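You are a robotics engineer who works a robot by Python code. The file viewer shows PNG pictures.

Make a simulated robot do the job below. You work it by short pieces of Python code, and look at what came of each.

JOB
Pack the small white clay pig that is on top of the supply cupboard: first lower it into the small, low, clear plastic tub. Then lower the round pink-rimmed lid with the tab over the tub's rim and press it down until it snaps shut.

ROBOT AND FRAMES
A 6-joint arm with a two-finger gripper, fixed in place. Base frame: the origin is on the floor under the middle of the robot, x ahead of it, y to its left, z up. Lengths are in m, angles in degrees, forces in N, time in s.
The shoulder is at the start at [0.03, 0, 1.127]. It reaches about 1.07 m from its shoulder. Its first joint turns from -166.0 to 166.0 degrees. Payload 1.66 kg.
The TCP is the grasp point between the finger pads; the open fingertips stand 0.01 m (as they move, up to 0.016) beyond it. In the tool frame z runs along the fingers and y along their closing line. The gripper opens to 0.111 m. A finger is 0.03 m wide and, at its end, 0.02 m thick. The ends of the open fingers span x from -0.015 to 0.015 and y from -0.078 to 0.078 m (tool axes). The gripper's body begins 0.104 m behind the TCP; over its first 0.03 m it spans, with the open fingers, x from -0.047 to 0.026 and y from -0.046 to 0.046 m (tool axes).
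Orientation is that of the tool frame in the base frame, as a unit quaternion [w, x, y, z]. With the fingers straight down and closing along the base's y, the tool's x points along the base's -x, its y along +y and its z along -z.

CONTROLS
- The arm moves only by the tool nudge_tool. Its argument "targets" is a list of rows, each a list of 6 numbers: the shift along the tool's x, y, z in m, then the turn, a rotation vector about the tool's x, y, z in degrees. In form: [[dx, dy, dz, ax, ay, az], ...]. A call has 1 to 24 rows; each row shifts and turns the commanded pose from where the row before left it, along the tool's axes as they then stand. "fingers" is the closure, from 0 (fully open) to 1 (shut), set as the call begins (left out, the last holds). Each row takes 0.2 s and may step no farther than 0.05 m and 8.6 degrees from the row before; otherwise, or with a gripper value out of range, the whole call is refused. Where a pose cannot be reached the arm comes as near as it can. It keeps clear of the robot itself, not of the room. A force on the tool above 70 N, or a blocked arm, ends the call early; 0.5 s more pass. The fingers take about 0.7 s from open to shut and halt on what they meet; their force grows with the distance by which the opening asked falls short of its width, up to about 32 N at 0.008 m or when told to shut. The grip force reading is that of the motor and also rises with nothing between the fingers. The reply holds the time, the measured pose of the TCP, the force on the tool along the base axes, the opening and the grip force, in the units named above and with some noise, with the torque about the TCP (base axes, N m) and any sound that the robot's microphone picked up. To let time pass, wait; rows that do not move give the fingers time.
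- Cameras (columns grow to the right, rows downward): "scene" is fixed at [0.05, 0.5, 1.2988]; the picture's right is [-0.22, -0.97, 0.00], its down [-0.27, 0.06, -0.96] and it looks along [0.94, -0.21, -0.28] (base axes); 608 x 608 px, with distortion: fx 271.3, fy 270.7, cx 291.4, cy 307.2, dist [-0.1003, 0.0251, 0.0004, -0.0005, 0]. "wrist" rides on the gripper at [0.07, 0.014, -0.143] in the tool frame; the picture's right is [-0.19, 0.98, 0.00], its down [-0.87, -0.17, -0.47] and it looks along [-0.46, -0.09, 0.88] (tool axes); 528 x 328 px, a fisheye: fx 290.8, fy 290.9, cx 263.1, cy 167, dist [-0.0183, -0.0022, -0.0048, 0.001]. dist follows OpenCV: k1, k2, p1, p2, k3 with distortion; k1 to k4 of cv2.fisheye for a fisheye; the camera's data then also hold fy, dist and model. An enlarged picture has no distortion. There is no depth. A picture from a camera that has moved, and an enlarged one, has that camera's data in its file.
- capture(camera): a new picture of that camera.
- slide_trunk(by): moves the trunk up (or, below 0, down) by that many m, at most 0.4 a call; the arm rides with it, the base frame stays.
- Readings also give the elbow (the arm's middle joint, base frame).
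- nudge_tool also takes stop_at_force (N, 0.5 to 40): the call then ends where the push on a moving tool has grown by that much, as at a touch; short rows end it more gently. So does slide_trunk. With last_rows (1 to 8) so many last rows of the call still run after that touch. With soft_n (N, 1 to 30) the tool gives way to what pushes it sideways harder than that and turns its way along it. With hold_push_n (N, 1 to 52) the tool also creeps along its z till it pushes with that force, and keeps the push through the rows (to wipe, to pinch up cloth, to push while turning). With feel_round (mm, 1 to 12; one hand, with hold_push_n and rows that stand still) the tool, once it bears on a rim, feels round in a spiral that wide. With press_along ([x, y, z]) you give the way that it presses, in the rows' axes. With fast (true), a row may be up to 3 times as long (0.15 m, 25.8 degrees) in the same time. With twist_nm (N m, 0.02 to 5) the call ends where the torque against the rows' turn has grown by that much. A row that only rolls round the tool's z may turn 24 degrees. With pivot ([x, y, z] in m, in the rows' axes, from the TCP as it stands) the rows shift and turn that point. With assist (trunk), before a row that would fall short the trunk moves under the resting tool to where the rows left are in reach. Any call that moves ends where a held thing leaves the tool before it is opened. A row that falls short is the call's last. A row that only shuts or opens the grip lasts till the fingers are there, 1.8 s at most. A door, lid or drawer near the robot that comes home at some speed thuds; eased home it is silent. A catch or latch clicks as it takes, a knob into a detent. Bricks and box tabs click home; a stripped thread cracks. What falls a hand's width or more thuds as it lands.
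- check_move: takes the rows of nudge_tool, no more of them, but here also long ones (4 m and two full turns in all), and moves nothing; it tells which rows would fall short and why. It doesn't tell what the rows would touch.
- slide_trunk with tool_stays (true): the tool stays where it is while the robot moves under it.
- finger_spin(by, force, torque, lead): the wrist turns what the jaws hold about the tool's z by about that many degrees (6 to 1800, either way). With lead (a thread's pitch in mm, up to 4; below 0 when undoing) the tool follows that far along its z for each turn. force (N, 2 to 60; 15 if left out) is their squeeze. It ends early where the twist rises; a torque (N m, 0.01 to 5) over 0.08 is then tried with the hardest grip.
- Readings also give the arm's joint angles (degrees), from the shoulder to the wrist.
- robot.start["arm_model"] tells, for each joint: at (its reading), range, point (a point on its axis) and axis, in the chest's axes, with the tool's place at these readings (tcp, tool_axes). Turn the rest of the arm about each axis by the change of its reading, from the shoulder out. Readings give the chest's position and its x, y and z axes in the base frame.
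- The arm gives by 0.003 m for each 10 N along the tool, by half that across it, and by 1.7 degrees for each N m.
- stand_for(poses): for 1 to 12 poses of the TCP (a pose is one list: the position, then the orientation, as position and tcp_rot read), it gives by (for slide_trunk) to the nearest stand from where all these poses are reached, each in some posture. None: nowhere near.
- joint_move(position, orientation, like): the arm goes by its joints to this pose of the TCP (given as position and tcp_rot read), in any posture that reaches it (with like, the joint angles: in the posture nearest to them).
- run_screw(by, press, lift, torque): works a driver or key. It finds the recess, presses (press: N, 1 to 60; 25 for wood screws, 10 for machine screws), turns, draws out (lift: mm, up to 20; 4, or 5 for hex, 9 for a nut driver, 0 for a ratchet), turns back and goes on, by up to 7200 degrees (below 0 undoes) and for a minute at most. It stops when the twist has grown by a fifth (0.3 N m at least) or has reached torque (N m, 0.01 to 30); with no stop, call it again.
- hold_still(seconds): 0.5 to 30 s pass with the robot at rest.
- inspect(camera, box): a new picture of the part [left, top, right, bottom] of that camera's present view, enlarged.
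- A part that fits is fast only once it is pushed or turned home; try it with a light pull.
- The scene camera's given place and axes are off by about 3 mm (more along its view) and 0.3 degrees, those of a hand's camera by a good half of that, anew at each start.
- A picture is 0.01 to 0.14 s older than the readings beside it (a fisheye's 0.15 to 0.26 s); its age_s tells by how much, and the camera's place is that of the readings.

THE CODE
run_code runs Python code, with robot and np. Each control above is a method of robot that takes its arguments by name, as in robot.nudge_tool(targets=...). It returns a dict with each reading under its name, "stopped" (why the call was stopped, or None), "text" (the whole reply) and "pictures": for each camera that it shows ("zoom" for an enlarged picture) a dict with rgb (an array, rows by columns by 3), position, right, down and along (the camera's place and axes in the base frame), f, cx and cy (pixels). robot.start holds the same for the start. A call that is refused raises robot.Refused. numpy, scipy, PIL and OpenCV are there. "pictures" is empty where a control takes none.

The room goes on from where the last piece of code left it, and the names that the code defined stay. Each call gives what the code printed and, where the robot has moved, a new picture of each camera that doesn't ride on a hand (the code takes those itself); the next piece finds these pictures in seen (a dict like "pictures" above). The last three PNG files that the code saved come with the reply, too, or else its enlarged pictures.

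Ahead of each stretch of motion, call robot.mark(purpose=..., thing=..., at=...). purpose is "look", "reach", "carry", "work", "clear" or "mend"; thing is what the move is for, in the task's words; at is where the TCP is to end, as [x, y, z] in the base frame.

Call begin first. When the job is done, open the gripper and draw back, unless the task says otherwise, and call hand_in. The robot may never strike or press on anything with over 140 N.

Request:
begin()

```text
The code runs in /workdir/runs/start0.
t: 0.0
position: [0.2581, 0.2828, 1.0507]
tcp_rot: [0.0, 0.001, 1.0, 0.001]
wrist_force: [0.7, 0.0, 0.0]
wrist_torque: [-0.01, 0.03, -0.01]
gripper_width: 0.1109
grasp_force: 0.2
joint angles: [-51.1, -2.6, 0.0, 125.6, 0.0, 90.0, 51.1]
elbow: [0.0217, -0.0143, 1.5044]
trunk travel left (down, up): [-0.125, 0.465]
chest position: [0.0004, 0.0004, 1.1278]
chest axes: [[1.0, 0.0, 0.0], [0.0, 1.0, 0.0], [0.0, 0.0, 1.0]]
at 0 s; pictures: scene
```

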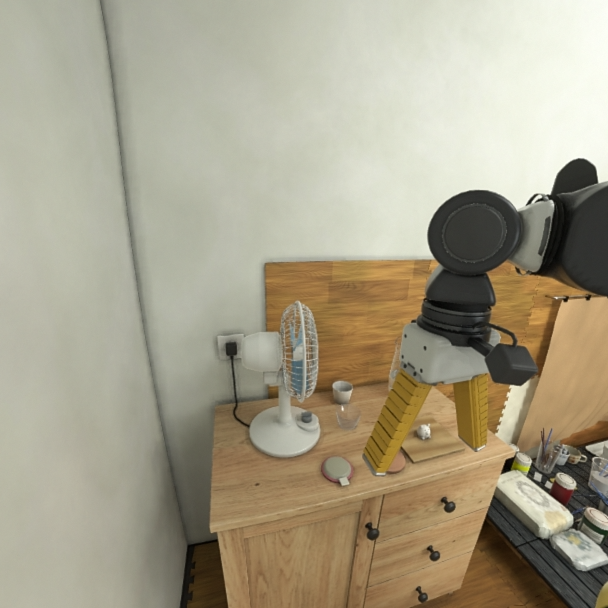

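```python
import json
from PIL import Image
def save(p,name): Image.fromarray(p['rgb'].astype(np.uint8)).save(name)
s=robot.start
print({k:v for k,v in s.items() if k not in ('pictures','text')})
sc=s['pictures']['scene']
print({k:v for k,v in sc.items() if k!='rgb'})
w=robot.capture(camera='wrist')
print(w.keys()); w0=w['pictures']['wrist']
print({k:v for k,v in w0.items() if k!='rgb'})
save(w0,'w0.png')
z=robot.inspect(camera='scene',box=[290,350,490,510])['pictures']['zoom']
print({k:v for k,v in z.items() if k!='rgb'}, z['rgb'].shape)
save(z,'z0.png')
```

```text
{'stopped': None, 't': 0.0, 'position': [0.2581, 0.2828, 1.0507], 'tcp_rot': [0.0, 0.001, 1.0, 0.001], 'wrist_force': [0.7, 0.0, 0.0], 'wrist_torque': [-0.01, 0.03, -0.01], 'gripper_width': 0.1109, 'grasp_force': 0.2, 'joint angles': [-51.1, -2.6, 0.0, 125.6, 0.0, 90.0, 51.1], 'elbow': [0.0217, -0.0143, 1.5044], 'trunk travel left (down, up)': [-0.125, 0.465], 'chest position': [0.0004, 0.0004, 1.1278], 'chest axes': [[1.0, 0.0, 0.0], [0.0, 1.0, 0.0], [0.0, 0.0, 1.0]], 'arm_model': {'at': [-51.11, -2.64, 0.0, 125.6, 0.0, 90.0, 51.11], 'range': [[-164.0, 164.0], [-52.0, 84.0], [0.0, 0.0], [28.0, 167.0], [-164.0, 164.0], [-115.0, 115.0], [-172.0, 172.0]], 'point': [[0.03, 0.0, -0.1675], [0.03, 0.0, 0.0], [0.0268, -0.004, 0.1122], [0.0192, -0.0134, 0.374], [0.1956, 0.2053, 0.1728], [0.2584, 0.2832, 0.1728], [0.2584, 0.2832, 0.1078]], 'axis': [[0.0, 0.0, -1.0], [0.0, 0.0, 0.0], [0.0, 0.0, 0.0], [0.0, 0.0, 0.0], [0.6278, 0.7784, 0.0], [-0.7784, 0.6278, 0.0], [0.0001, 0.0, -1.0]], 'slides': [False, False, False, False, False, False, False], 'tcp': [0.2584, 0.2832, -0.077], 'tool_axes': [[-1.0, 0.0, -0.0001], [0.0, 1.0, 0.0], [0.0001, 0.0, -1.0]]}}
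{'position': array([0.05  , 0.5   , 1.2988]), 'right': array([-0.2237, -0.9747,  0.    ]), 'down': array([-0.2735,  0.0628, -0.9598]), 'along': array([ 0.9355, -0.2147, -0.2807]), 'f': 271.3, 'cx': 291.4, 'cy': 307.2, 'fy': 270.7, 'dist': array([-0.1003,  0.0251,  0.0004, -0.0005,  0.    ]), 'model': 'radial', 'age_s': 0.018}
dict_keys(['stopped', 'text', 'taken', 'pictures'])
{'position': array([0.1894, 0.2971, 1.194 ]), 'right': array([0.1891, 0.982 , 0.0014]), 'down': array([ 0.8658, -0.1674,  0.4717]), 'along': array([ 0.4634, -0.088 , -0.8817]), 'f': 290.8, 'cx': 263.1, 'cy': 167.0, 'fy': 290.9, 'dist': array([-0.0183, -0.0022, -0.0048,  0.001 ]), 'model': 'fisheye', 'age_s': 0.243}
{'position': array([0.05  , 0.5   , 1.2988]), 'right': array([-0.2237, -0.9747,  0.    ]), 'down': array([-0.2735,  0.0628, -0.9598]), 'along': array([ 0.9355, -0.2147, -0.2807]), 'f': 751.2, 'cx': 3.7, 'cy': -64.3, 'age_s': 0.018} (608, 608, 3)
at 0 s; pictures: w0.png, z0.png
```

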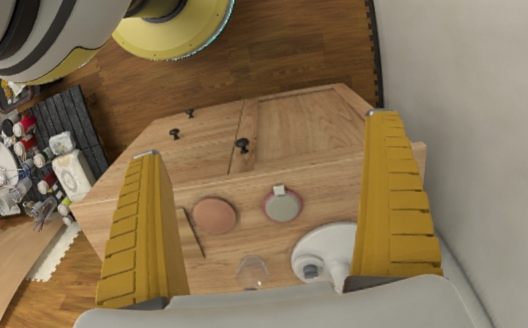

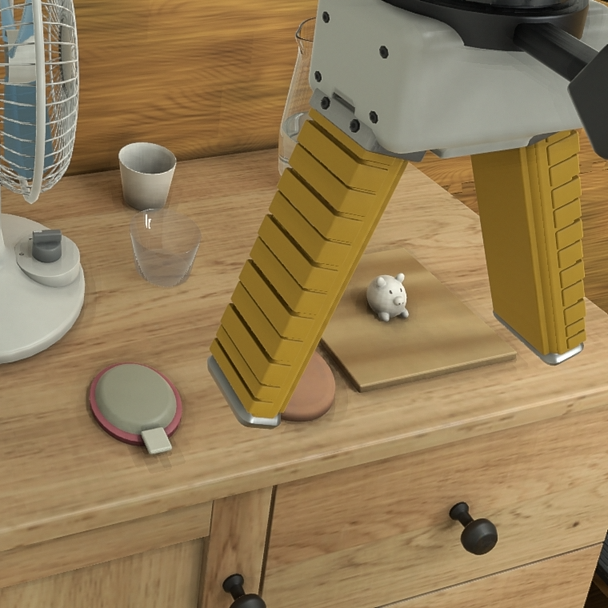

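```python
Z={}
def insp(cam,box,name):
    z=robot.inspect(camera=cam,box=box)['pictures']['zoom']; save(z,name+'.png'); Z[name]=z; return z
insp('scene',[315,372,380,437],'s_tub')
insp('scene',[308,440,368,500],'s_lid')
insp('scene',[395,405,470,480],'s_pig')
```

```text
at 0 s; pictures: s_tub.png, s_lid.png, s_pig.png
```

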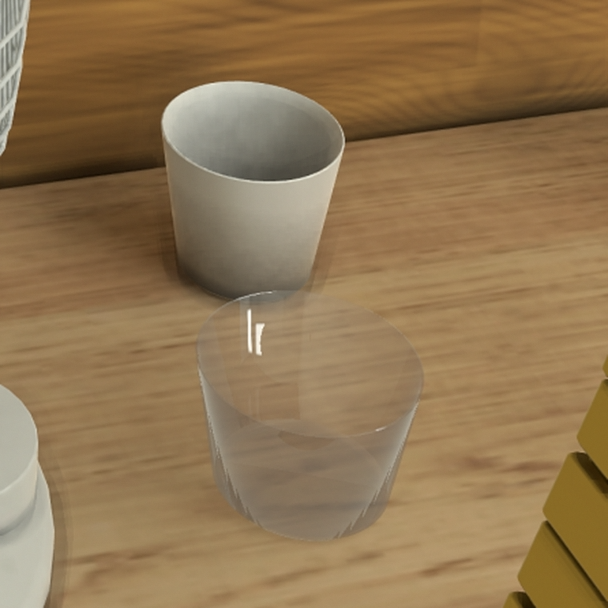

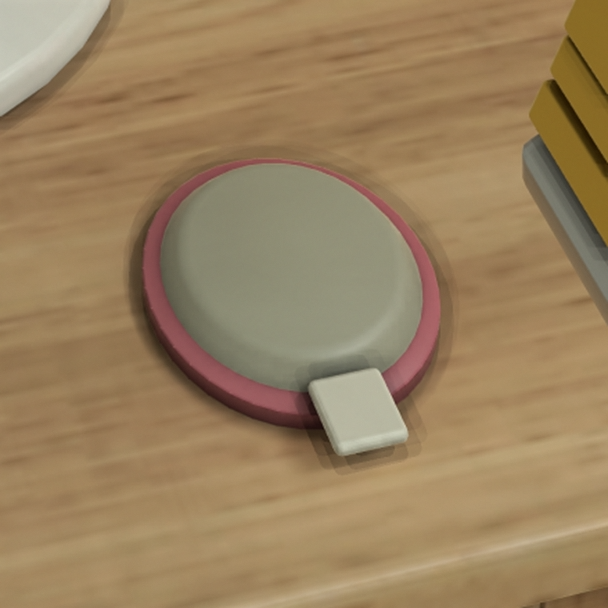

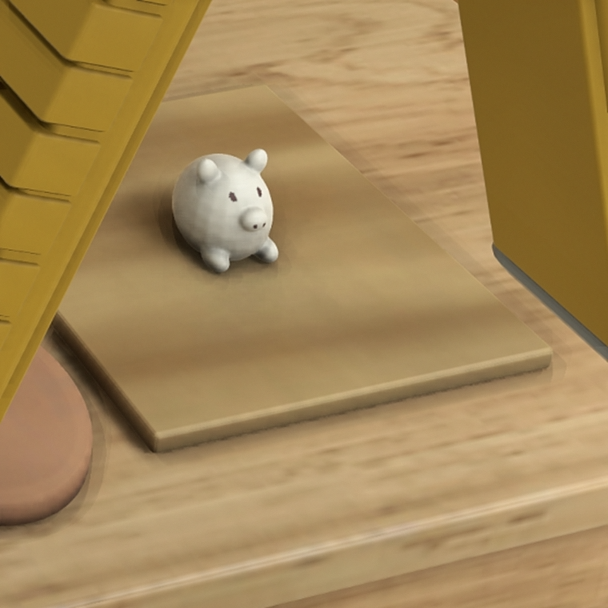

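```python
insp('wrist',[180,165,330,315],'w_all')
insp('wrist',[245,170,320,245],'w_lid')
insp('wrist',[215,235,290,310],'w_tub')
for k in Z: print(k,Z[k]['rgb'].shape,{a:b for a,b in Z[k].items() if a!='rgb'})
```

```text
s_tub (608, 608, 3) {'position': array([0.05  , 0.5   , 1.2988]), 'right': array([-0.2237, -0.9747,  0.    ]), 'down': array([-0.2735,  0.0628, -0.9598]), 'along': array([ 0.9355, -0.2147, -0.2807]), 'f': 2387.1, 'cx': -203.5, 'cy': -575.4, 'age_s': 0.018}
s_lid (608, 608, 3) {'position': array([0.05  , 0.5   , 1.2988]), 'right': array([-0.2237, -0.9747,  0.    ]), 'down': array([-0.2735,  0.0628, -0.9598]), 'along': array([ 0.9355, -0.2147, -0.2807]), 'f': 2423.0, 'cx': -134.3, 'cy': -1216.9, 'age_s': 0.018}
s_pig (608, 608, 3) {'position': array([0.05  , 0.5   , 1.2988]), 'right': array([-0.2237, -0.9747,  0.    ]), 'down': array([-0.2735,  0.0628, -0.9598]), 'along': array([ 0.9355, -0.2147, -0.2807]), 'f': 1907.1, 'cx': -749.3, 'cy': -707.5, 'age_s': 0.018}
w_all (528, 528, 3) {'position': array([0.1894, 0.2971, 1.194 ]), 'right': array([0.1891, 0.982 , 0.0014]), 'down': array([ 0.8658, -0.1674,  0.4717]), 'along': array([ 0.4634, -0.088 , -0.8817]), 'f': 898.1, 'cx': 293.8, 'cy': 6.3, 'age_s': 0.243}
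w_lid (528, 528, 3) {'position': array([0.1894, 0.2971, 1.194 ]), 'right': array([0.1891, 0.982 , 0.0014]), 'down': array([ 0.8658, -0.1674,  0.4717]), 'along': array([ 0.4634, -0.088 , -0.8817]), 'f': 1966.4, 'cx': 126.6, 'cy': -20.7, 'age_s': 0.243}
w_tub (528, 528, 3) {'position': array([0.1894, 0.2971, 1.194 ]), 'right': array([0.1891, 0.982 , 0.0014]), 'down': array([ 0.8658, -0.1674,  0.4717]), 'along': array([ 0.4634, -0.088 , -0.8817]), 'f': 1726.7, 'cx': 334.0, 'cy': -412.1, 'age_s': 0.243}
at 0 s; pictures: w_all.png, w_lid.png, w_tub.png
```

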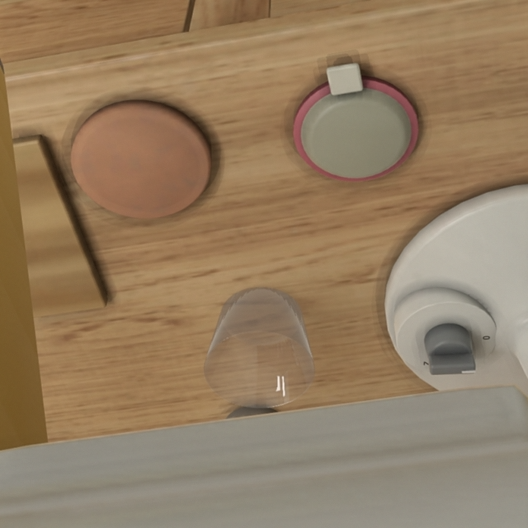

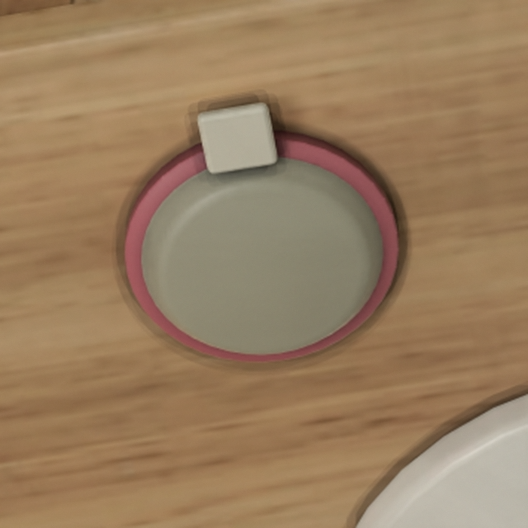

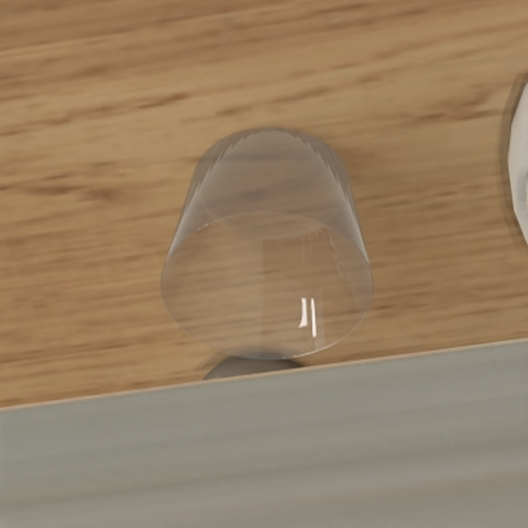

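```python
import cv2
from scipy.optimize import least_squares
from scipy.spatial.transform import Rotation as Rot
np.set_printoptions(precision=4,suppress=True)
def ray(p,u,v):
    if 'model' in p and p.get('dist') is not None:
        K=np.array([[p['f'],0,p['cx']],[0,p['fy'],p['cy']],[0,0,1]])
        pt=np.array([[[u,v]]],float)
        if p['model']=='fisheye': x,y=cv2.fisheye.undistortPoints(pt,K,np.array(p['dist'],float))[0,0]
        else: x,y=cv2.undistortPoints(pt,K,np.array(p['dist'],float))[0,0]
    else: x=(u-p['cx'])/p['f']; y=(v-p['cy'])/p['f']
    d=np.array(p['along'])+x*np.array(p['right'])+y*np.array(p['down'])
    return np.array(p['position']),d/np.linalg.norm(d)
def proj(p,X):
    X=np.atleast_2d(X)-np.array(p['position'])
    c=np.stack([X@p['right'],X@p['down'],X@p['along']],1)
    if 'model' in p and p.get('dist') is not None:
        K=np.array([[p['f'],0,p['cx']],[0,p['fy'],p['cy']],[0,0,1]])
        if p['model']=='fisheye': return cv2.fisheye.projectPoints(c[:,None,:],np.zeros(3),np.zeros(3),K,np.array(p['dist'],float))[0][:,0]
        return cv2.projectPoints(c,np.zeros(3),np.zeros(3),K,np.array(p['dist'],float))[0][:,0]
    return np.stack([p['cx']+p['f']*c[:,0]/c[:,2],p['cy']+p['f']*c[:,1]/c[:,2]],1)
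def tri(*obs):
    A=np.zeros((3,3));b=np.zeros(3);rs=[]
    for p,u,v in obs:
        o,d=ray(p,u,v);M=np.eye(3)-np.outer(d,d);A+=M;b+=M@o;rs.append((o,M))
    X=np.linalg.solve(A,b)
    return X,[round(float(np.linalg.norm(M@(X-o))),4) for o,M in rs]
def onz(p,u,v,z):
    o,d=ray(p,u,v); return o+d*(z-o[2])/d[2]
for a,b in [((338,446),(268,103)),((407,432),(198,112)),((310,383),(277,162)),((378,369),(209,172))]:
    print(tri((Z['s_lid'],*a),(Z['w_lid'],*b)))
def fitcirc(obs,x0,fixz=None):
    def res(x):
        z=x[2] if fixz is None else fixz
        r=[]
        for p,pts in obs:
            for u,v in pts:
                P=onz(p,u,v,z); r.append(np.hypot(P[0]-x[0],P[1]-x[1])-x[3])
        return np.array(r)
    o=least_squares(res,x0,x_scale=0.01)
    return o.x,np.std(o.fun)
tub_s=[(197,350),(210,318),(240,297),(275,291),(330,298),(385,322),(415,355),(423,382),(410,410),(380,429),(335,436),(280,428),(230,402),(205,375)]
tub_w=[(161,282),(172,250),(205,224),(260,211),(320,222),(358,250),(373,285),(360,322),(325,349),(280,359),(230,352),(185,328)]
print(fitcirc([(Z['s_tub'],tub_s),(Z['w_tub'],tub_w)],[0.6,0.25,0.85,0.03]))
print(fitcirc([(Z['s_tub'],[(216,485),(235,512),(270,533),(315,541),(355,535),(383,512)]),(Z['w_tub'],[(198,165),(215,143),(240,131),(268,127),(305,134),(335,153),(346,173)])],[0.6,0.25,0.8,0.03]))
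print(fitcirc([(Z['s_lid'],[(144,258),(155,212),(190,178),(235,161),(280,159),(340,174),(400,218),(430,262),(440,305)]),(Z['w_lid'],[(125,255),(135,297),(170,335),(215,355),(265,361),(320,349),(370,315),(398,255)])],[0.5,0.3,0.8,0.03]))
```

```text
(array([0.4769, 0.2816, 0.7312]), [0.0011, 0.0011])
(array([0.4782, 0.262 , 0.7283]), [0.0008, 0.0008])
(array([0.497 , 0.2809, 0.7291]), [0.0019, 0.0019])
(array([0.4981, 0.2614, 0.7273]), [0.0018, 0.0018])
(array([0.6829, 0.1778, 0.7685, 0.0376]), np.float64(0.002359759988685366))
(array([0.2632, 0.3925, 1.2028, 0.1246]), np.float64(0.0008994843426018595))
(array([0.5335, 0.271 , 0.7205, 0.0403]), np.float64(0.0015338267436691066))
at 0 s; pictures: none, as the robot has not moved
```

```python
sp=Z['s_pig']
for z in (0.735,0.745,0.755):
    P=onz(sp,222,208,z); print(z,P, 'rad',51/sp['f']*((P-sp['position'])@sp['along']))
print('board corner',tri((sp,158,436),(Z['w_all'],40,139)))
for nm,uv in dict(c1=(158,436),c2=(551,350),c3=(265,85),foot1=(218,265),foot2=(267,256)).items(): print(nm,onz(sp,*uv,0.728))
print('snout',onz(sp,257,222,0.748),'ears',onz(sp,207,168,0.765),onz(sp,257,158,0.765))
print('tub bottom',fitcirc([(Z['s_tub'],[(216,485),(235,512),(270,533),(315,541),(355,535),(383,512)]),(Z['w_tub'],[(198,165),(215,143),(240,131),(268,127),(305,134),(335,153),(346,173)])],[0.68,0.18,0.72,0.03],fixz=0.718))
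print('cup',onz(Z['s_tub'],245,275,0.718))
for nm,uv in dict(fanbase=(285,430),fanknob=(306,420),cupb_fl=(210,528),cupb_fr=(515,450),back_l=(215,405)).items(): print(nm,onz(sc,*uv,0.72))
print('fan base',onz(Z['w_all'],386,300,0.725),onz(Z['w_all'],480,195,0.725))
insp('scene',[220,280,440,500],'s_fan')
insp('scene',[405,413,443,451],'s_pig2')
insp('scene',[360,320,520,480],'s_back')
```

```text
0.735 [ 0.5749 -0.0178  0.735 ] rad 0.020336468222876786
0.745 [ 0.5656 -0.0086  0.745 ] rad 0.019975764636092876
0.755 [0.5563 0.0006 0.755 ] rad 0.019615061049308973
board corner (array([0.4959, 0.0728, 0.7277]), [0.002, 0.002])
c1 [0.4934 0.0728 0.728 ]
c2 [ 0.4933 -0.0929  0.728 ]
c3 [ 0.6404 -0.0939  0.728 ]
foot1 [ 0.5559 -0.0018  0.728 ]
foot2 [ 0.5556 -0.0237  0.728 ]
snout [ 0.5535 -0.0139  0.748 ] ears [0.5664 0.0008 0.765 ] [ 0.5667 -0.022   0.765 ]
tub bottom (array([0.6851, 0.1773, 0.7132, 0.0287]), np.float64(0.0024157066440115265))
cup [0.7926 0.1498 0.718 ]
fanbase [0.7002 0.3704 0.72  ]
fanknob [0.7296 0.2967 0.72  ]
cupb_fl [0.4472 0.5792 0.72  ]
cupb_fr [ 0.4518 -0.2337  0.72  ]
back_l [0.87   0.5807 0.72  ]
fan base [0.6833 0.2701 0.725 ] [0.5998 0.3453 0.725 ]
at 0 s; pictures: s_fan.png, s_pig2.png, s_back.png
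```

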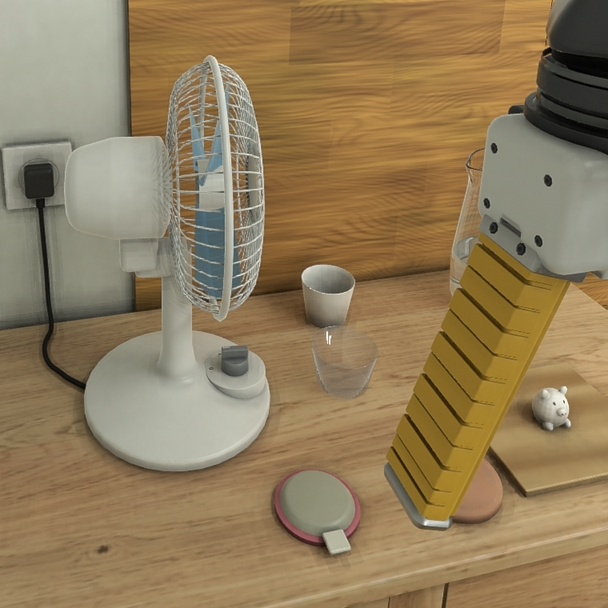

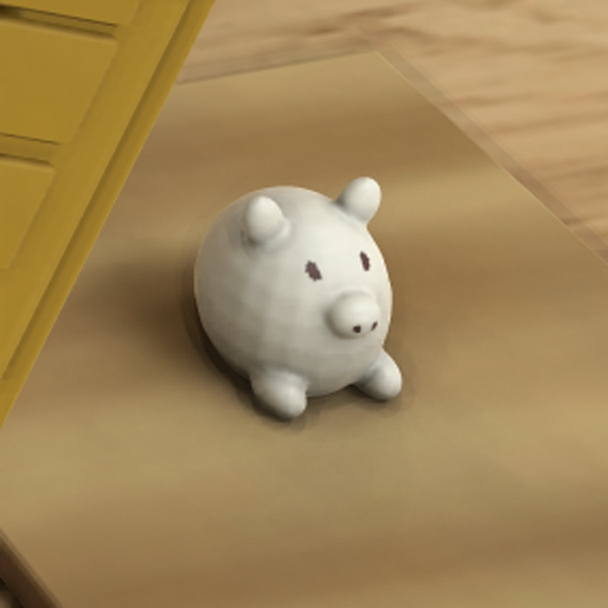

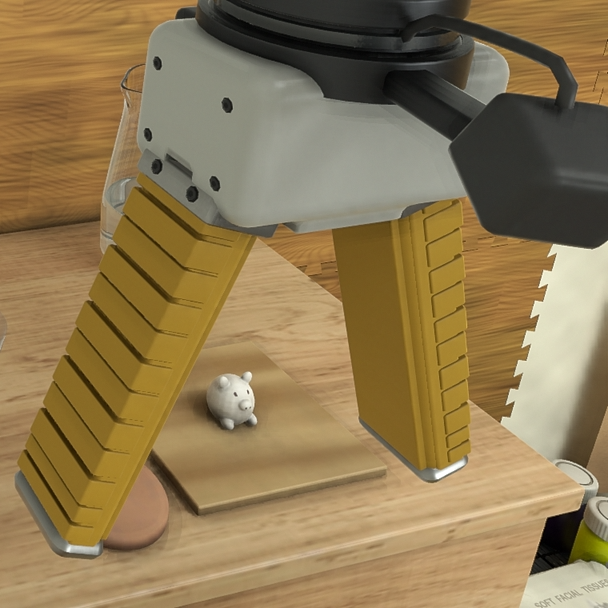

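```python
state={'r':robot.start}
def Rq(q): return Rot.from_quat([q[1],q[2],q[3],q[0]])
def pose(): 
    r=state['r']; return np.array(r['position'],float),Rq(r['tcp_rot'])
RD=Rot.from_matrix(np.array([[-1,0,0],[0,1,0],[0,0,-1]]).T)
def ori(yaw=0,pitch=0,roll=0):
    return Rot.from_euler('z',yaw,degrees=True)*Rot.from_euler('y',pitch,degrees=True)*Rot.from_euler('x',roll,degrees=True)*RD
def rows_from(poses,p0=None,R0=None):
    if p0 is None: p0,R0=pose()
    rows=[]
    for p,R in poses:
        d=R0.inv().apply(p-p0); a=(R0.inv()*R).as_rotvec(degrees=True)
        rows.append([float(x) for x in list(d)+list(a)]); p0,R0=p,R
    return rows
def path(pts,R1=None,step=0.04,rstep=6,n=None,ease=True):
    # smooth path: Bezier through control points pts (last = goal)
    p0,R0=pose()
    if R1 is None: R1=R0
    C=np.array([p0]+[np.array(p,float) for p in pts])
    def bez(t):
        Q=C.copy()
        while len(Q)>1: Q=Q[:-1]*(1-t)+Q[1:]*t
        return Q[0]
    ts=np.linspace(0,1,200); B=np.array([bez(t) for t in ts])
    L=np.r_[0,np.cumsum(np.linalg.norm(np.diff(B,axis=0),axis=1))]
    rv=(R0.inv()*R1).as_rotvec(); ang=np.degrees(np.linalg.norm(rv))
    k=1.3 if ease else 1
    if n is None: n=int(max(2,np.ceil(k*L[-1]/step),np.ceil(k*ang/rstep)))
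    u=np.arange(1,n+1)/n
    if ease: u=0.45*u+0.55*(3*u**2-2*u**3)
    out=[]
    for s in u:
        p=np.array([np.interp(s*L[-1],L,B[:,i]) for i in range(3)]) if L[-1]>1e-9 else p0
        out.append((p,R0*Rot.from_rotvec(rv*s)))
    return out
def show(r):
    state['r']=r
    print({k:r[k] for k in ('stopped','t','position','tcp_rot','wrist_force','wrist_torque','gripper_width','grasp_force') if k in r})
    ex=[k for k in r if k not in ('stopped','t','position','tcp_rot','wrist_force','wrist_torque','gripper_width','grasp_force','text','pictures','joint angles','elbow','trunk travel left (down, up)','chest position','chest axes')]
    for k in ex: print('  ',k,r[k])
def go(poses,**kw):
    r=robot.nudge_tool(targets=rows_from(poses),**kw); show(r); return r
def cap(cam,name):
    p=robot.capture(camera=cam)['pictures'][cam]; Z[name]=p; save(p,name+'.png'); return p
print(robot.stand_for(poses=[[0.567,-0.01,0.745,0,0,1,0],[0.683,0.178,0.76,0,0,1,0],[0.533,0.271,0.725,0,0,1,0]])['text'])
P=path([[0.44,0.125,0.93]],ori())
print(robot.check_move(targets=rows_from(P))['text'])
robot.mark(purpose='reach',thing='small white clay pig',at=[0.567,-0.01,0.75])
r=go(P); print(r['text'])
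cap('wrist','w1')
```

```text
by: 0.0
every row is in reach
{'stopped': None, 't': 2.3, 'position': [0.4398, 0.1259, 0.9295], 'tcp_rot': [-0.001, 0.001, 1.0, 0.002], 'wrist_force': [0.0, 1.0, -0.2], 'wrist_torque': [-0.04, -0.04, 0.0], 'gripper_width': 0.1109, 'grasp_force': 0.1}
   joints allow a turn about the tool's z of [150.0, -190.0]
t: 2.3
position: [0.4398, 0.1259, 0.9295]
tcp_rot: [-0.001, 0.001, 1.0, 0.002]
wrist_force: [0.0, 1.0, -0.2]
wrist_torque: [-0.04, -0.04, 0.0]
gripper_width: 0.1109
grasp_force: 0.1
joint angles: [-17.1, 23.0, 0.0, 147.9, 0.1, 90.1, 17.0]
elbow: [0.1679, 0.0447, 1.4716]
joints allow a turn about the tool's z of: [150.0, -190.0]
trunk travel left (down, up): [-0.125, 0.465]
chest position: [0.0004, 0.0006, 1.1278]
chest axes: [[1.0, 0.0, 0.0], [0.0, 1.0, -0.0002], [0.0, 0.0002, 1.0]]
at 2 s; pictures: scene, w1.png
```

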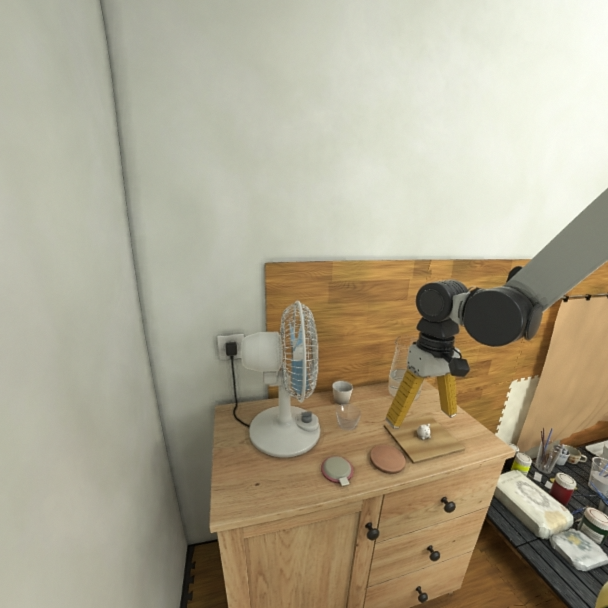

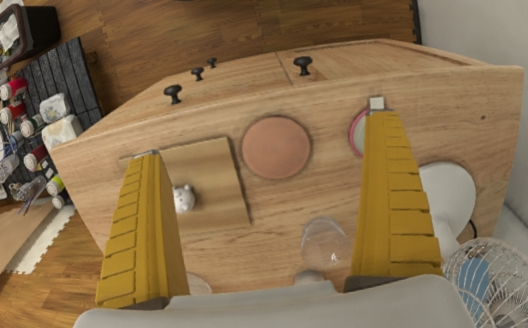

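```python
insp('wrist',[285,205,365,285],'w1_tub')
insp('wrist',[158,170,214,226],'w1_pig')
insp('wrist',[335,85,405,155],'w1_lid')
```

```text
at 2 s; pictures: w1_tub.png, w1_pig.png, w1_lid.png
```

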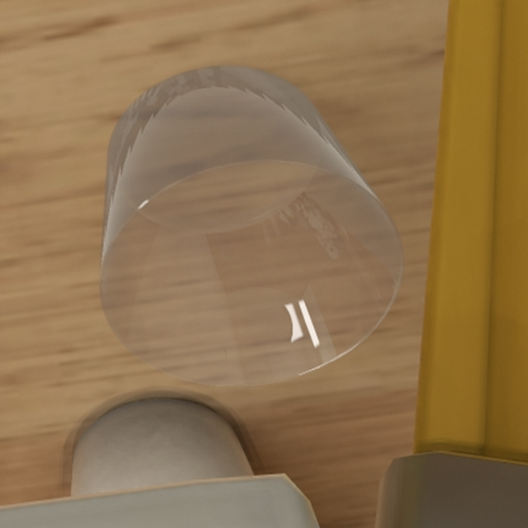

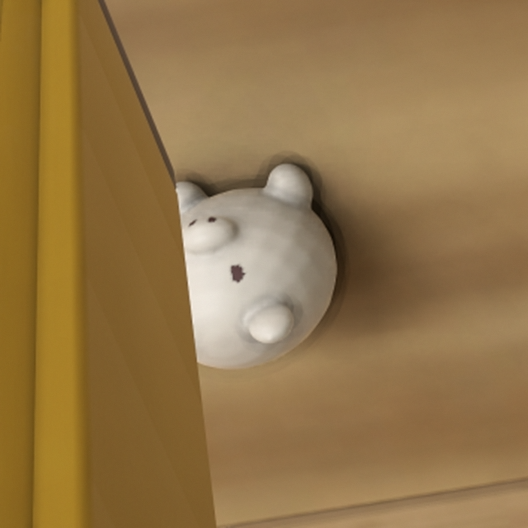

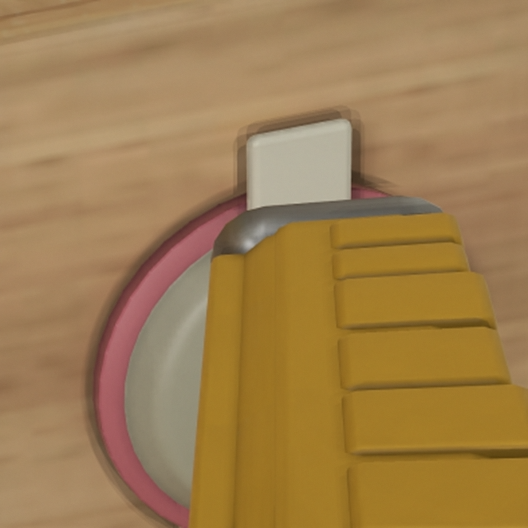

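```python
s2=Z['s_pig2'];wp=Z['w1_pig']
print('eye L',tri((s2,313,270),(wp,237,273)))
print('nostril L',tri((s2,357,329),(wp,212,219)))
print('nostril R',tri((s2,374,326),(wp,193,222)))
print('ear L',tri((s2,262,213),(wp,270,323)))
print('foot L',tri((s2,283,397),(wp,288,184)))
print('foot R',tri((s2,383,380),(wp,184,197)))
C,e=tri((s2,293,290),(wp,238,279));print('centre',C,e)
for p,rr in ((s2,101),(wp,95)): print(rr/p['f']*((C-p['position'])@p['along']))
tub_w1=[(101,280),(112,240),(143,204),(195,174),(260,161),(320,167),(370,194),(398,235),(401,275),(380,322),(340,356),(300,375),(235,386),(170,376),(122,342)]
print(fitcirc([(Z['s_tub'],tub_s),(Z['w_tub'],tub_w),(Z['w1_tub'],tub_w1)],[0.68,0.18,0.77,0.03]))
print(fitcirc([(Z['w_tub'],tub_w),(Z['w1_tub'],tub_w1)],[0.68,0.18,0.77,0.03]))
print(fitcirc([(Z['s_tub'],tub_s),(Z['w1_tub'],tub_w1)],[0.68,0.18,0.77,0.03]))
for z in (0.76,0.77,0.78):
  for o in [(Z['s_tub'],tub_s),(Z['w_tub'],tub_w),(Z['w1_tub'],tub_w1)]: print(z,fitcirc([o],[0.68,0.18,z,0.03],fixz=z))
print('tab',tri((Z['w1_lid'],349,121),(Z['w_lid'],268,103)),tri((Z['w1_lid'],349,121),(Z['s_lid'],338,446)))
print('tab',tri((Z['w1_lid'],250,137),(Z['w_lid'],198,112)),tri((Z['w1_lid'],250,137),(Z['s_lid'],407,432)))
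insp('scene',[375,355,475,455],'s_hand')
```

```text
eye L (array([ 0.5712, -0.0162,  0.7454]), [0.0016, 0.0016])
nostril L (array([ 0.5625, -0.0206,  0.7377]), [0.0015, 0.0015])
nostril R (array([ 0.5627, -0.0247,  0.7374]), [0.0015, 0.0015])
ear L (array([ 0.5789, -0.0094,  0.7539]), [0.0013, 0.0013])
foot L (array([ 0.5684, -0.0114,  0.7176]), [0.0016, 0.0016])
foot R (array([ 0.5673, -0.0341,  0.7179]), [0.0015, 0.0015])
centre [ 0.5838 -0.0248  0.7277] [0.0014, 0.0014]
0.020891139139984142
0.020151930372032372
(array([0.69  , 0.1753, 0.7632, 0.0382]), np.float64(0.0021215962376775776))
(array([0.6941, 0.1755, 0.7612, 0.0386]), np.float64(0.0005953230168197773))
(array([0.6893, 0.1748, 0.7629, 0.0381]), np.float64(0.002008565093992668))
0.76 (array([0.6899, 0.1727, 0.7601, 0.0378]), np.float64(0.0004314946623413249))
0.76 (array([0.6962, 0.1755, 0.76  , 0.0386]), np.float64(0.000481841292049523))
0.76 (array([0.6948, 0.1755, 0.76  , 0.0388]), np.float64(0.00025046281112065834))
0.77 (array([0.678 , 0.1787, 0.77  , 0.0371]), np.float64(0.00042348622403369995))
0.77 (array([0.6845, 0.1783, 0.772 , 0.0378]), np.float64(0.0004707389563183541))
0.77 (array([0.6845, 0.1744, 0.769 , 0.0376]), np.float64(0.00024247101831245053))
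0.78 (array([0.6662, 0.1848, 0.78  , 0.0364]), np.float64(0.00041547778552693027))
0.78 (array([0.6729, 0.1811, 1.8308, 0.0369]), np.float64(0.00045963662281024606))
0.78 (array([0.6742, 0.1733, 0.78  , 0.0363]), np.float64(0.000234479223940583))
tab (array([0.4848, 0.2813, 0.7195]), [0.0006, 0.0006]) (array([0.4822, 0.2788, 0.7235]), [0.0008, 0.0008])
tab (array([0.4838, 0.2614, 0.7202]), [0.0003, 0.0003]) (array([0.482 , 0.2599, 0.7229]), [0.0007, 0.0007])
at 2 s; pictures: s_hand.png
```

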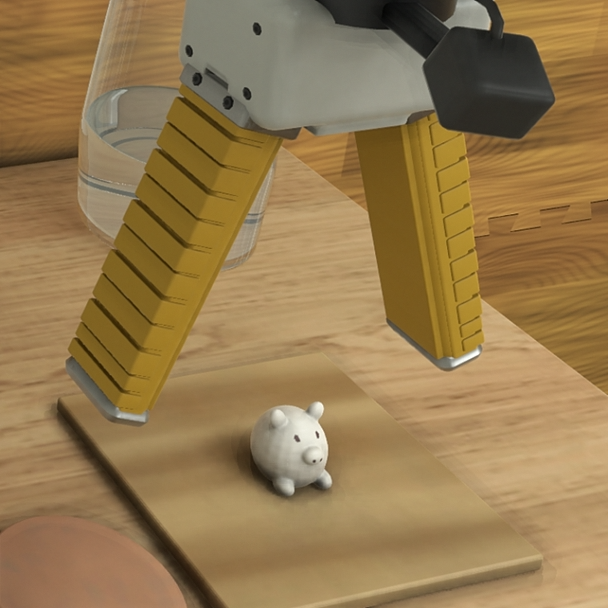

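```python
def onplane(p,u,v,n,d0):
    o,d=ray(p,u,v); n=np.array(n,float); return o+d*(d0-o@n)/(d@n)
p,R=pose(); sh=Z['s_hand']
for nm,uv,xx in [('L tip inner front',(148,418),-0.015),('L tip outer front',(108,420),-0.015),('L tip outer back',(66,367),0.015),('L base inner front',(281,138),-0.015),('L base outer front',(240,128),-0.015),('L base outer back',(180,95),0.015),('R tip inner back',(387,323),0.015),('R tip inner front',(447,368),-0.015),('R tip outer front',(482,352),-0.015),('R base inner back',(354,133),0.015),('R base inner front',(400,127),-0.015)]:
    print(nm,onplane(sh,*uv,[1,0,0],p[0]+xx)-p)
print('ear R',onplane(s2,360,198,[1,0,0],0.5785), onz(s2,360,198,0.754))
insp('scene',[380,405,410,435],'s_tipL')
insp('wrist',[355,95,415,155],'w_tipR')
insp('wrist',[115,135,175,195],'w_tipL')
```

```text
L tip inner front [-0.015   0.0664 -0.0083]
L tip outer front [-0.015   0.0827 -0.0059]
L tip outer back [ 0.015   0.0804 -0.008 ]
L base inner front [-0.015   0.0293  0.0996]
L base outer front [-0.015   0.0463  0.1057]
L base outer back [0.015  0.0472 0.1016]
R tip inner back [ 0.015  -0.0616 -0.0134]
R tip inner front [-0.015  -0.0606 -0.0104]
R tip outer front [-0.015  -0.0753 -0.0059]
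R base inner back [ 0.015  -0.0301  0.0758]
R base inner front [-0.015  -0.019   0.0973]
ear R [ 0.5785 -0.034   0.7521] [ 0.5766 -0.0321  0.754 ]
at 2 s; pictures: s_tipL.png, w_tipR.png, w_tipL.png
```

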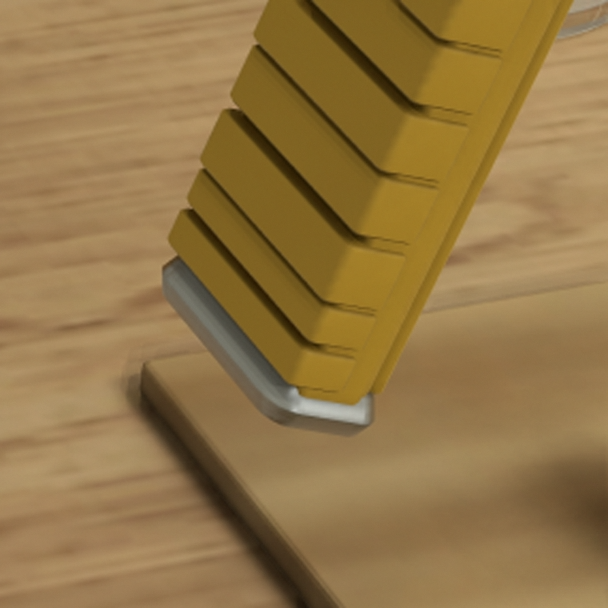

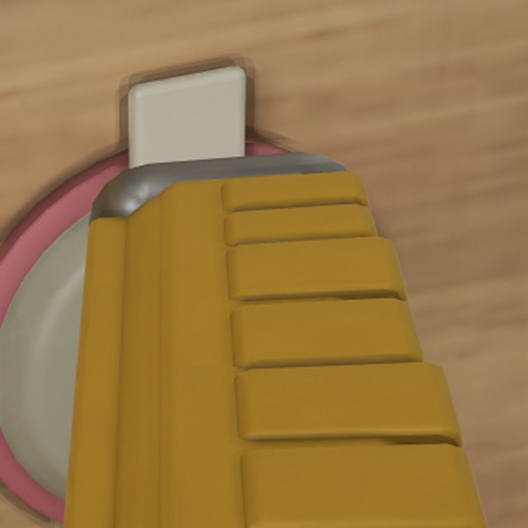

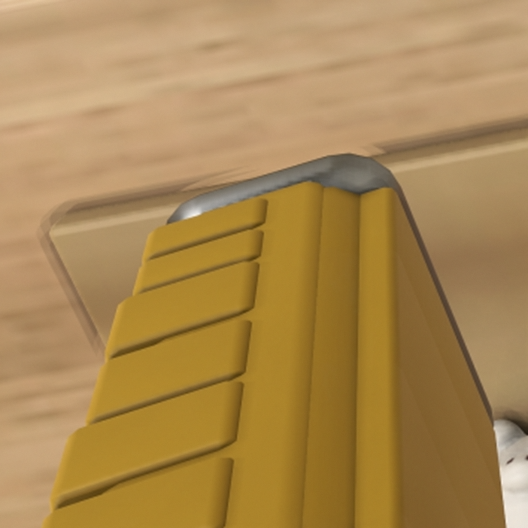

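```python
P=path([[0.56,0.0,0.88],[0.58,-0.021,0.85],[0.58,-0.021,0.795]],ori())
r=go(P,fingers=0.45)
cap('wrist','w2')
c=proj(Z['w2'],[0.583,-0.023,0.735])[0];print(c)
insp('wrist',[int(c[0])-50,int(c[1])-50,int(c[0])+50,int(c[1])+50],'w2_pig')
insp('scene',[395,385,455,445],'s2_pig')
```

```text
{'stopped': None, 't': 4.6, 'position': [0.5787, -0.0225, 0.7969], 'tcp_rot': [0.002, -0.001, 1.0, -0.002], 'wrist_force': [-0.2, -0.8, 0.1], 'wrist_torque': [0.0, -0.03, 0.0], 'gripper_width': 0.0609, 'grasp_force': 1.2}
   joints allow a turn about the tool's z of [170.0, -170.0]
[265.1261 125.4956]
at 5 s; pictures: scene, w2.png, w2_pig.png, s2_pig.png
```

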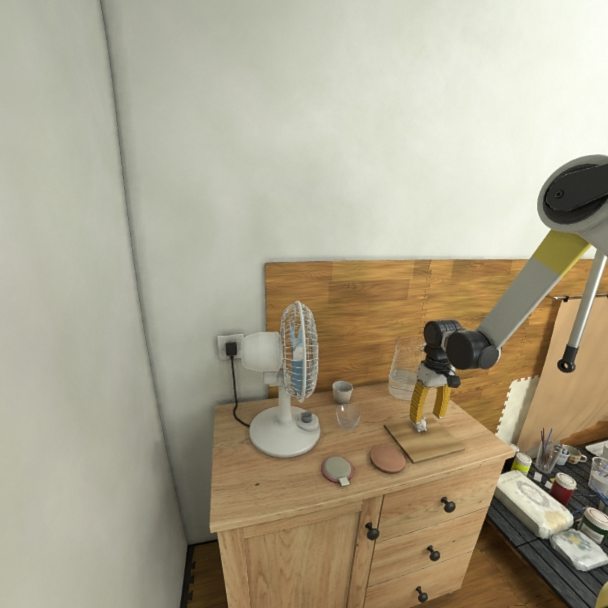

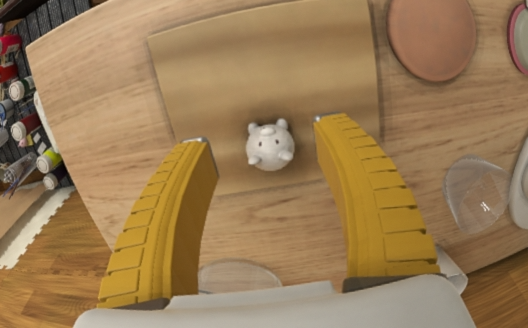

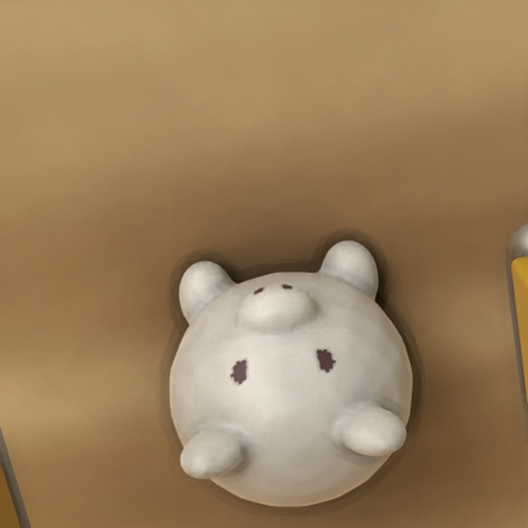

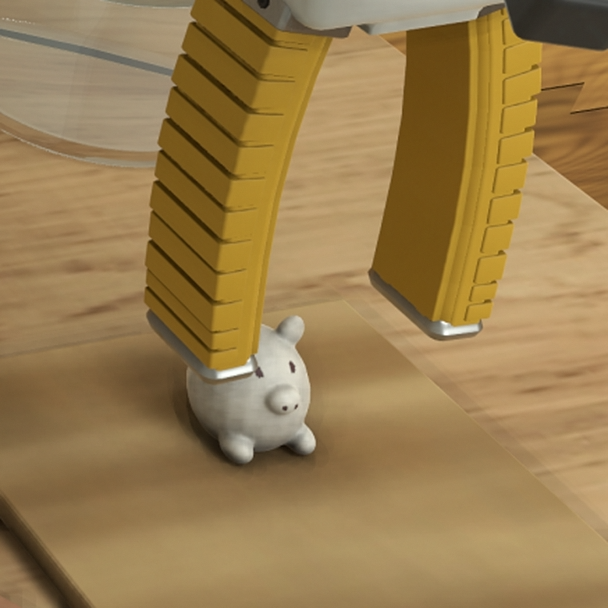

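```python
cap('wrist','w2b')
print({a:b for a,b in Z['w2b'].items() if a!='rgb'})
print({a:b for a,b in Z['w2_pig'].items() if a!='rgb'})
insp('wrist',[225,100,315,190],'w2_pig')
print({a:b for a,b in Z['w2_pig'].items() if a!='rgb'})
insp('wrist',[430,140,528,238],'w2_tub')
```

```text
{'position': array([ 0.5089, -0.0091,  0.9401]), 'right': array([ 0.1905,  0.9816, -0.0051]), 'down': array([ 0.8643, -0.1652,  0.475 ]), 'along': array([ 0.4655, -0.095 , -0.8799]), 'f': 290.8, 'cx': 263.1, 'cy': 167.0, 'fy': 290.9, 'dist': array([-0.0183, -0.0022, -0.0048,  0.001 ]), 'model': 'fisheye', 'age_s': 0.25}
{'position': array([ 0.5089, -0.0091,  0.9401]), 'right': array([ 0.1905,  0.9816, -0.0051]), 'down': array([ 0.8643, -0.1652,  0.475 ]), 'along': array([ 0.4655, -0.095 , -0.8799]), 'f': 1465.5, 'cx': 253.4, 'cy': 486.5, 'age_s': 0.25}
{'position': array([ 0.5089, -0.0091,  0.9401]), 'right': array([ 0.1905,  0.9816, -0.0051]), 'down': array([ 0.8643, -0.1652,  0.475 ]), 'along': array([ 0.4655, -0.095 , -0.8799]), 'f': 1657.8, 'cx': 222.7, 'cy': 394.4, 'age_s': 0.25}
at 5 s; pictures: w2b.png, w2_pig.png, w2_tub.png
```

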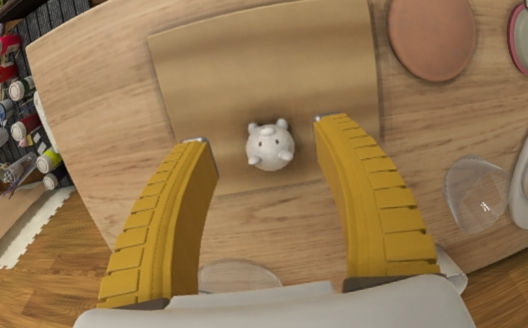

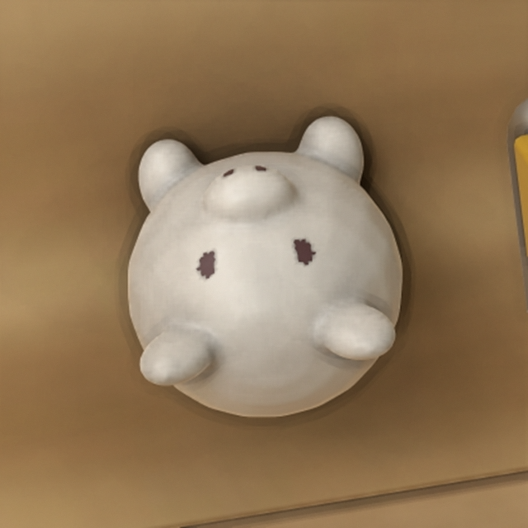

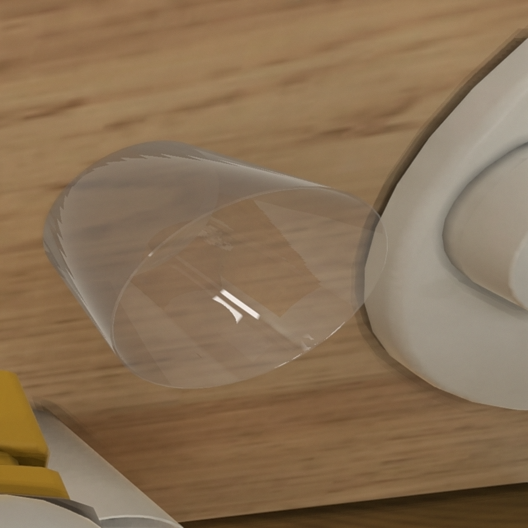

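```python
w2=Z['w2_pig']
F={'eyeL':[(s2,313,270),(wp,237,273),(w2,304,251)],
'eyeR':[(s2,365,261),(w2,207,264)],
'nosL':[(s2,357,329),(wp,212,219),(w2,261,168)],
'nosR':[(s2,374,326),(wp,193,222),(w2,228,173)],
'earL':[(s2,262,213),(wp,270,323),(w2,367,333)],
'earR':[(s2,363,196),(w2,168,359)],
'footL':[(s2,283,397),(wp,288,184),(w2,332,147)],
'footR':[(s2,383,380),(wp,184,197),(w2,168,168)],
'centre':[(s2,293,290),(wp,238,279),(w2,265,284)]}
for k,o in F.items():
    print(k,tri(*o), tri(o[0],o[-1]), tri(o[1],o[2]) if len(o)==3 else '')
C=tri(*F['centre'])[0]
print('radius',137/w2['f']*((C-w2['position'])@w2['along']))
tub_w2=[(111,335),(120,297),(150,256),(200,218),(255,195),(310,187),(355,196),(381,218),(387,245),(375,288),(345,322),(305,352),(250,378),(195,388),(148,382),(120,362)]
W=[(Z['w_tub'],tub_w),(Z['w1_tub'],tub_w1),(Z['w2_tub'],tub_w2)]
print(fitcirc(W,[0.68,0.18,0.77,0.03]))
print(fitcirc(W[1:],[0.68,0.18,0.77,0.03]))
print(fitcirc(W+[(Z['s_tub'],tub_s)],[0.68,0.18,0.77,0.03]))
print('tub bottom',fitcirc([(Z['w2_tub'],[(44,240),(52,205),(80,175),(120,152),(160,142),(185,144)]),(Z['w1_tub'],[(110,145),(130,108),(170,78),(220,65),(270,74),(305,97)]),(Z['w_tub'],[(198,165),(215,143),(240,131),(268,127),(305,134),(335,153),(346,173)])],[0.69,0.18,0.71,0.03]))
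p,R=pose()
s3=Z['s2_pig']
for nm,uv,xx in [('L tip inner front',(254,368),-0.015),('L tip outer front',(208,375),-0.015),('L tip outer back',(147,316),0.015),('R tip inner back',(371,275),0.015),('R tip inner front',(436,334),-0.015),('R tip outer front',(483,328),-0.015)]:
    print(nm,onplane(s3,*uv,[1,0,0],p[0]+xx)-p)
print(proj(Z['w2b'],[p+R.apply([0.015,0.0305,0.014]),p+R.apply([0.015,-0.0305,0.014]),p]))
```

```text
eyeL (array([ 0.5837, -0.0204,  0.7383]), [0.0076, 0.0057, 0.0125]) (array([ 0.5863, -0.0206,  0.7397]), [0.0099, 0.0099]) (array([ 0.5895, -0.0194,  0.7337]), [0.0089, 0.0089])
eyeR (array([ 0.5867, -0.0336,  0.7383]), [0.0097, 0.0097]) (array([ 0.5867, -0.0336,  0.7383]), [0.0097, 0.0097]) 
nosL (array([ 0.575 , -0.0248,  0.7298]), [0.0075, 0.0058, 0.0125]) (array([ 0.5776, -0.0249,  0.7311]), [0.0099, 0.0099]) (array([ 0.5807, -0.0239,  0.7241]), [0.0088, 0.0088])
nosR (array([ 0.5753, -0.0293,  0.7291]), [0.0074, 0.0057, 0.0123]) (array([ 0.578 , -0.0294,  0.7304]), [0.0097, 0.0097]) (array([ 0.5812, -0.0286,  0.7229]), [0.0087, 0.0087])
earL (array([ 0.5915, -0.0135,  0.7478]), [0.0075, 0.0061, 0.0129]) (array([ 0.5943, -0.0139,  0.7492]), [0.0101, 0.0101]) (array([ 0.5969, -0.0125,  0.7446]), [0.0093, 0.0093])
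earR (array([ 0.5959, -0.0401,  0.7456]), [0.0094, 0.0094]) (array([ 0.5959, -0.0401,  0.7456]), [0.0094, 0.0094]) 
footL (array([ 0.5808, -0.0151,  0.71  ]), [0.0078, 0.0058, 0.0127]) (array([ 0.5835, -0.0154,  0.7113]), [0.0101, 0.0101]) (array([ 0.5868, -0.014 ,  0.7041]), [0.0089, 0.0089])
footR (array([ 0.5807, -0.0394,  0.7082]), [0.0075, 0.0058, 0.0123]) (array([ 0.5835, -0.0396,  0.7094]), [0.0097, 0.0097]) (array([ 0.5874, -0.0393,  0.6999]), [0.0087, 0.0087])
centre (array([ 0.5945, -0.0273,  0.7229]), [0.0074, 0.0055, 0.0125]) (array([ 0.5972, -0.0274,  0.7238]), [0.0099, 0.0099]) (array([ 0.5993, -0.0262,  0.7202]), [0.0089, 0.0089])
radius 0.019230969965026625
(array([0.6863, 0.1759, 0.7656, 0.038 ]), np.float64(0.002960924002834505))
(array([0.684 , 0.1749, 0.7665, 0.0378]), np.float64(0.002892324694242959))
(array([0.6857, 0.1759, 0.7655, 0.0379]), np.float64(0.002750875062557975))
tub bottom (array([0.6854, 0.1754, 0.7195, 0.0296]), np.float64(0.0025929402546244575))
L tip inner front [-0.015   0.0335 -0.014 ]
L tip outer front [-0.015   0.0494 -0.0135]
L tip outer back [ 0.015   0.0477 -0.0167]
R tip inner back [ 0.015  -0.0334 -0.016 ]
R tip inner front [-0.015  -0.0305 -0.0136]
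R tip outer front [-0.015  -0.0476 -0.0146]
[[312.055  114.0575]
 [208.8068 133.1175]
 [264.6897 157.0297]]
at 5 s; pictures: none, as the robot has not moved
```

```python
insp('scene',[405,413,443,451],'s3_pig')
a=np.array(sc['rgb']).astype(int); b=np.array(seen['scene']['rgb']).astype(int)
im=np.hstack([a[370:500,300:480],b[370:500,300:480]]).astype(np.uint8)
Image.fromarray(im).resize((1440,520),Image.LANCZOS).save('cmp.png')
insp('scene',[315,372,380,437],'s3_tub')
```

```text
at 5 s; pictures: s3_pig.png, cmp.png, s3_tub.png
```

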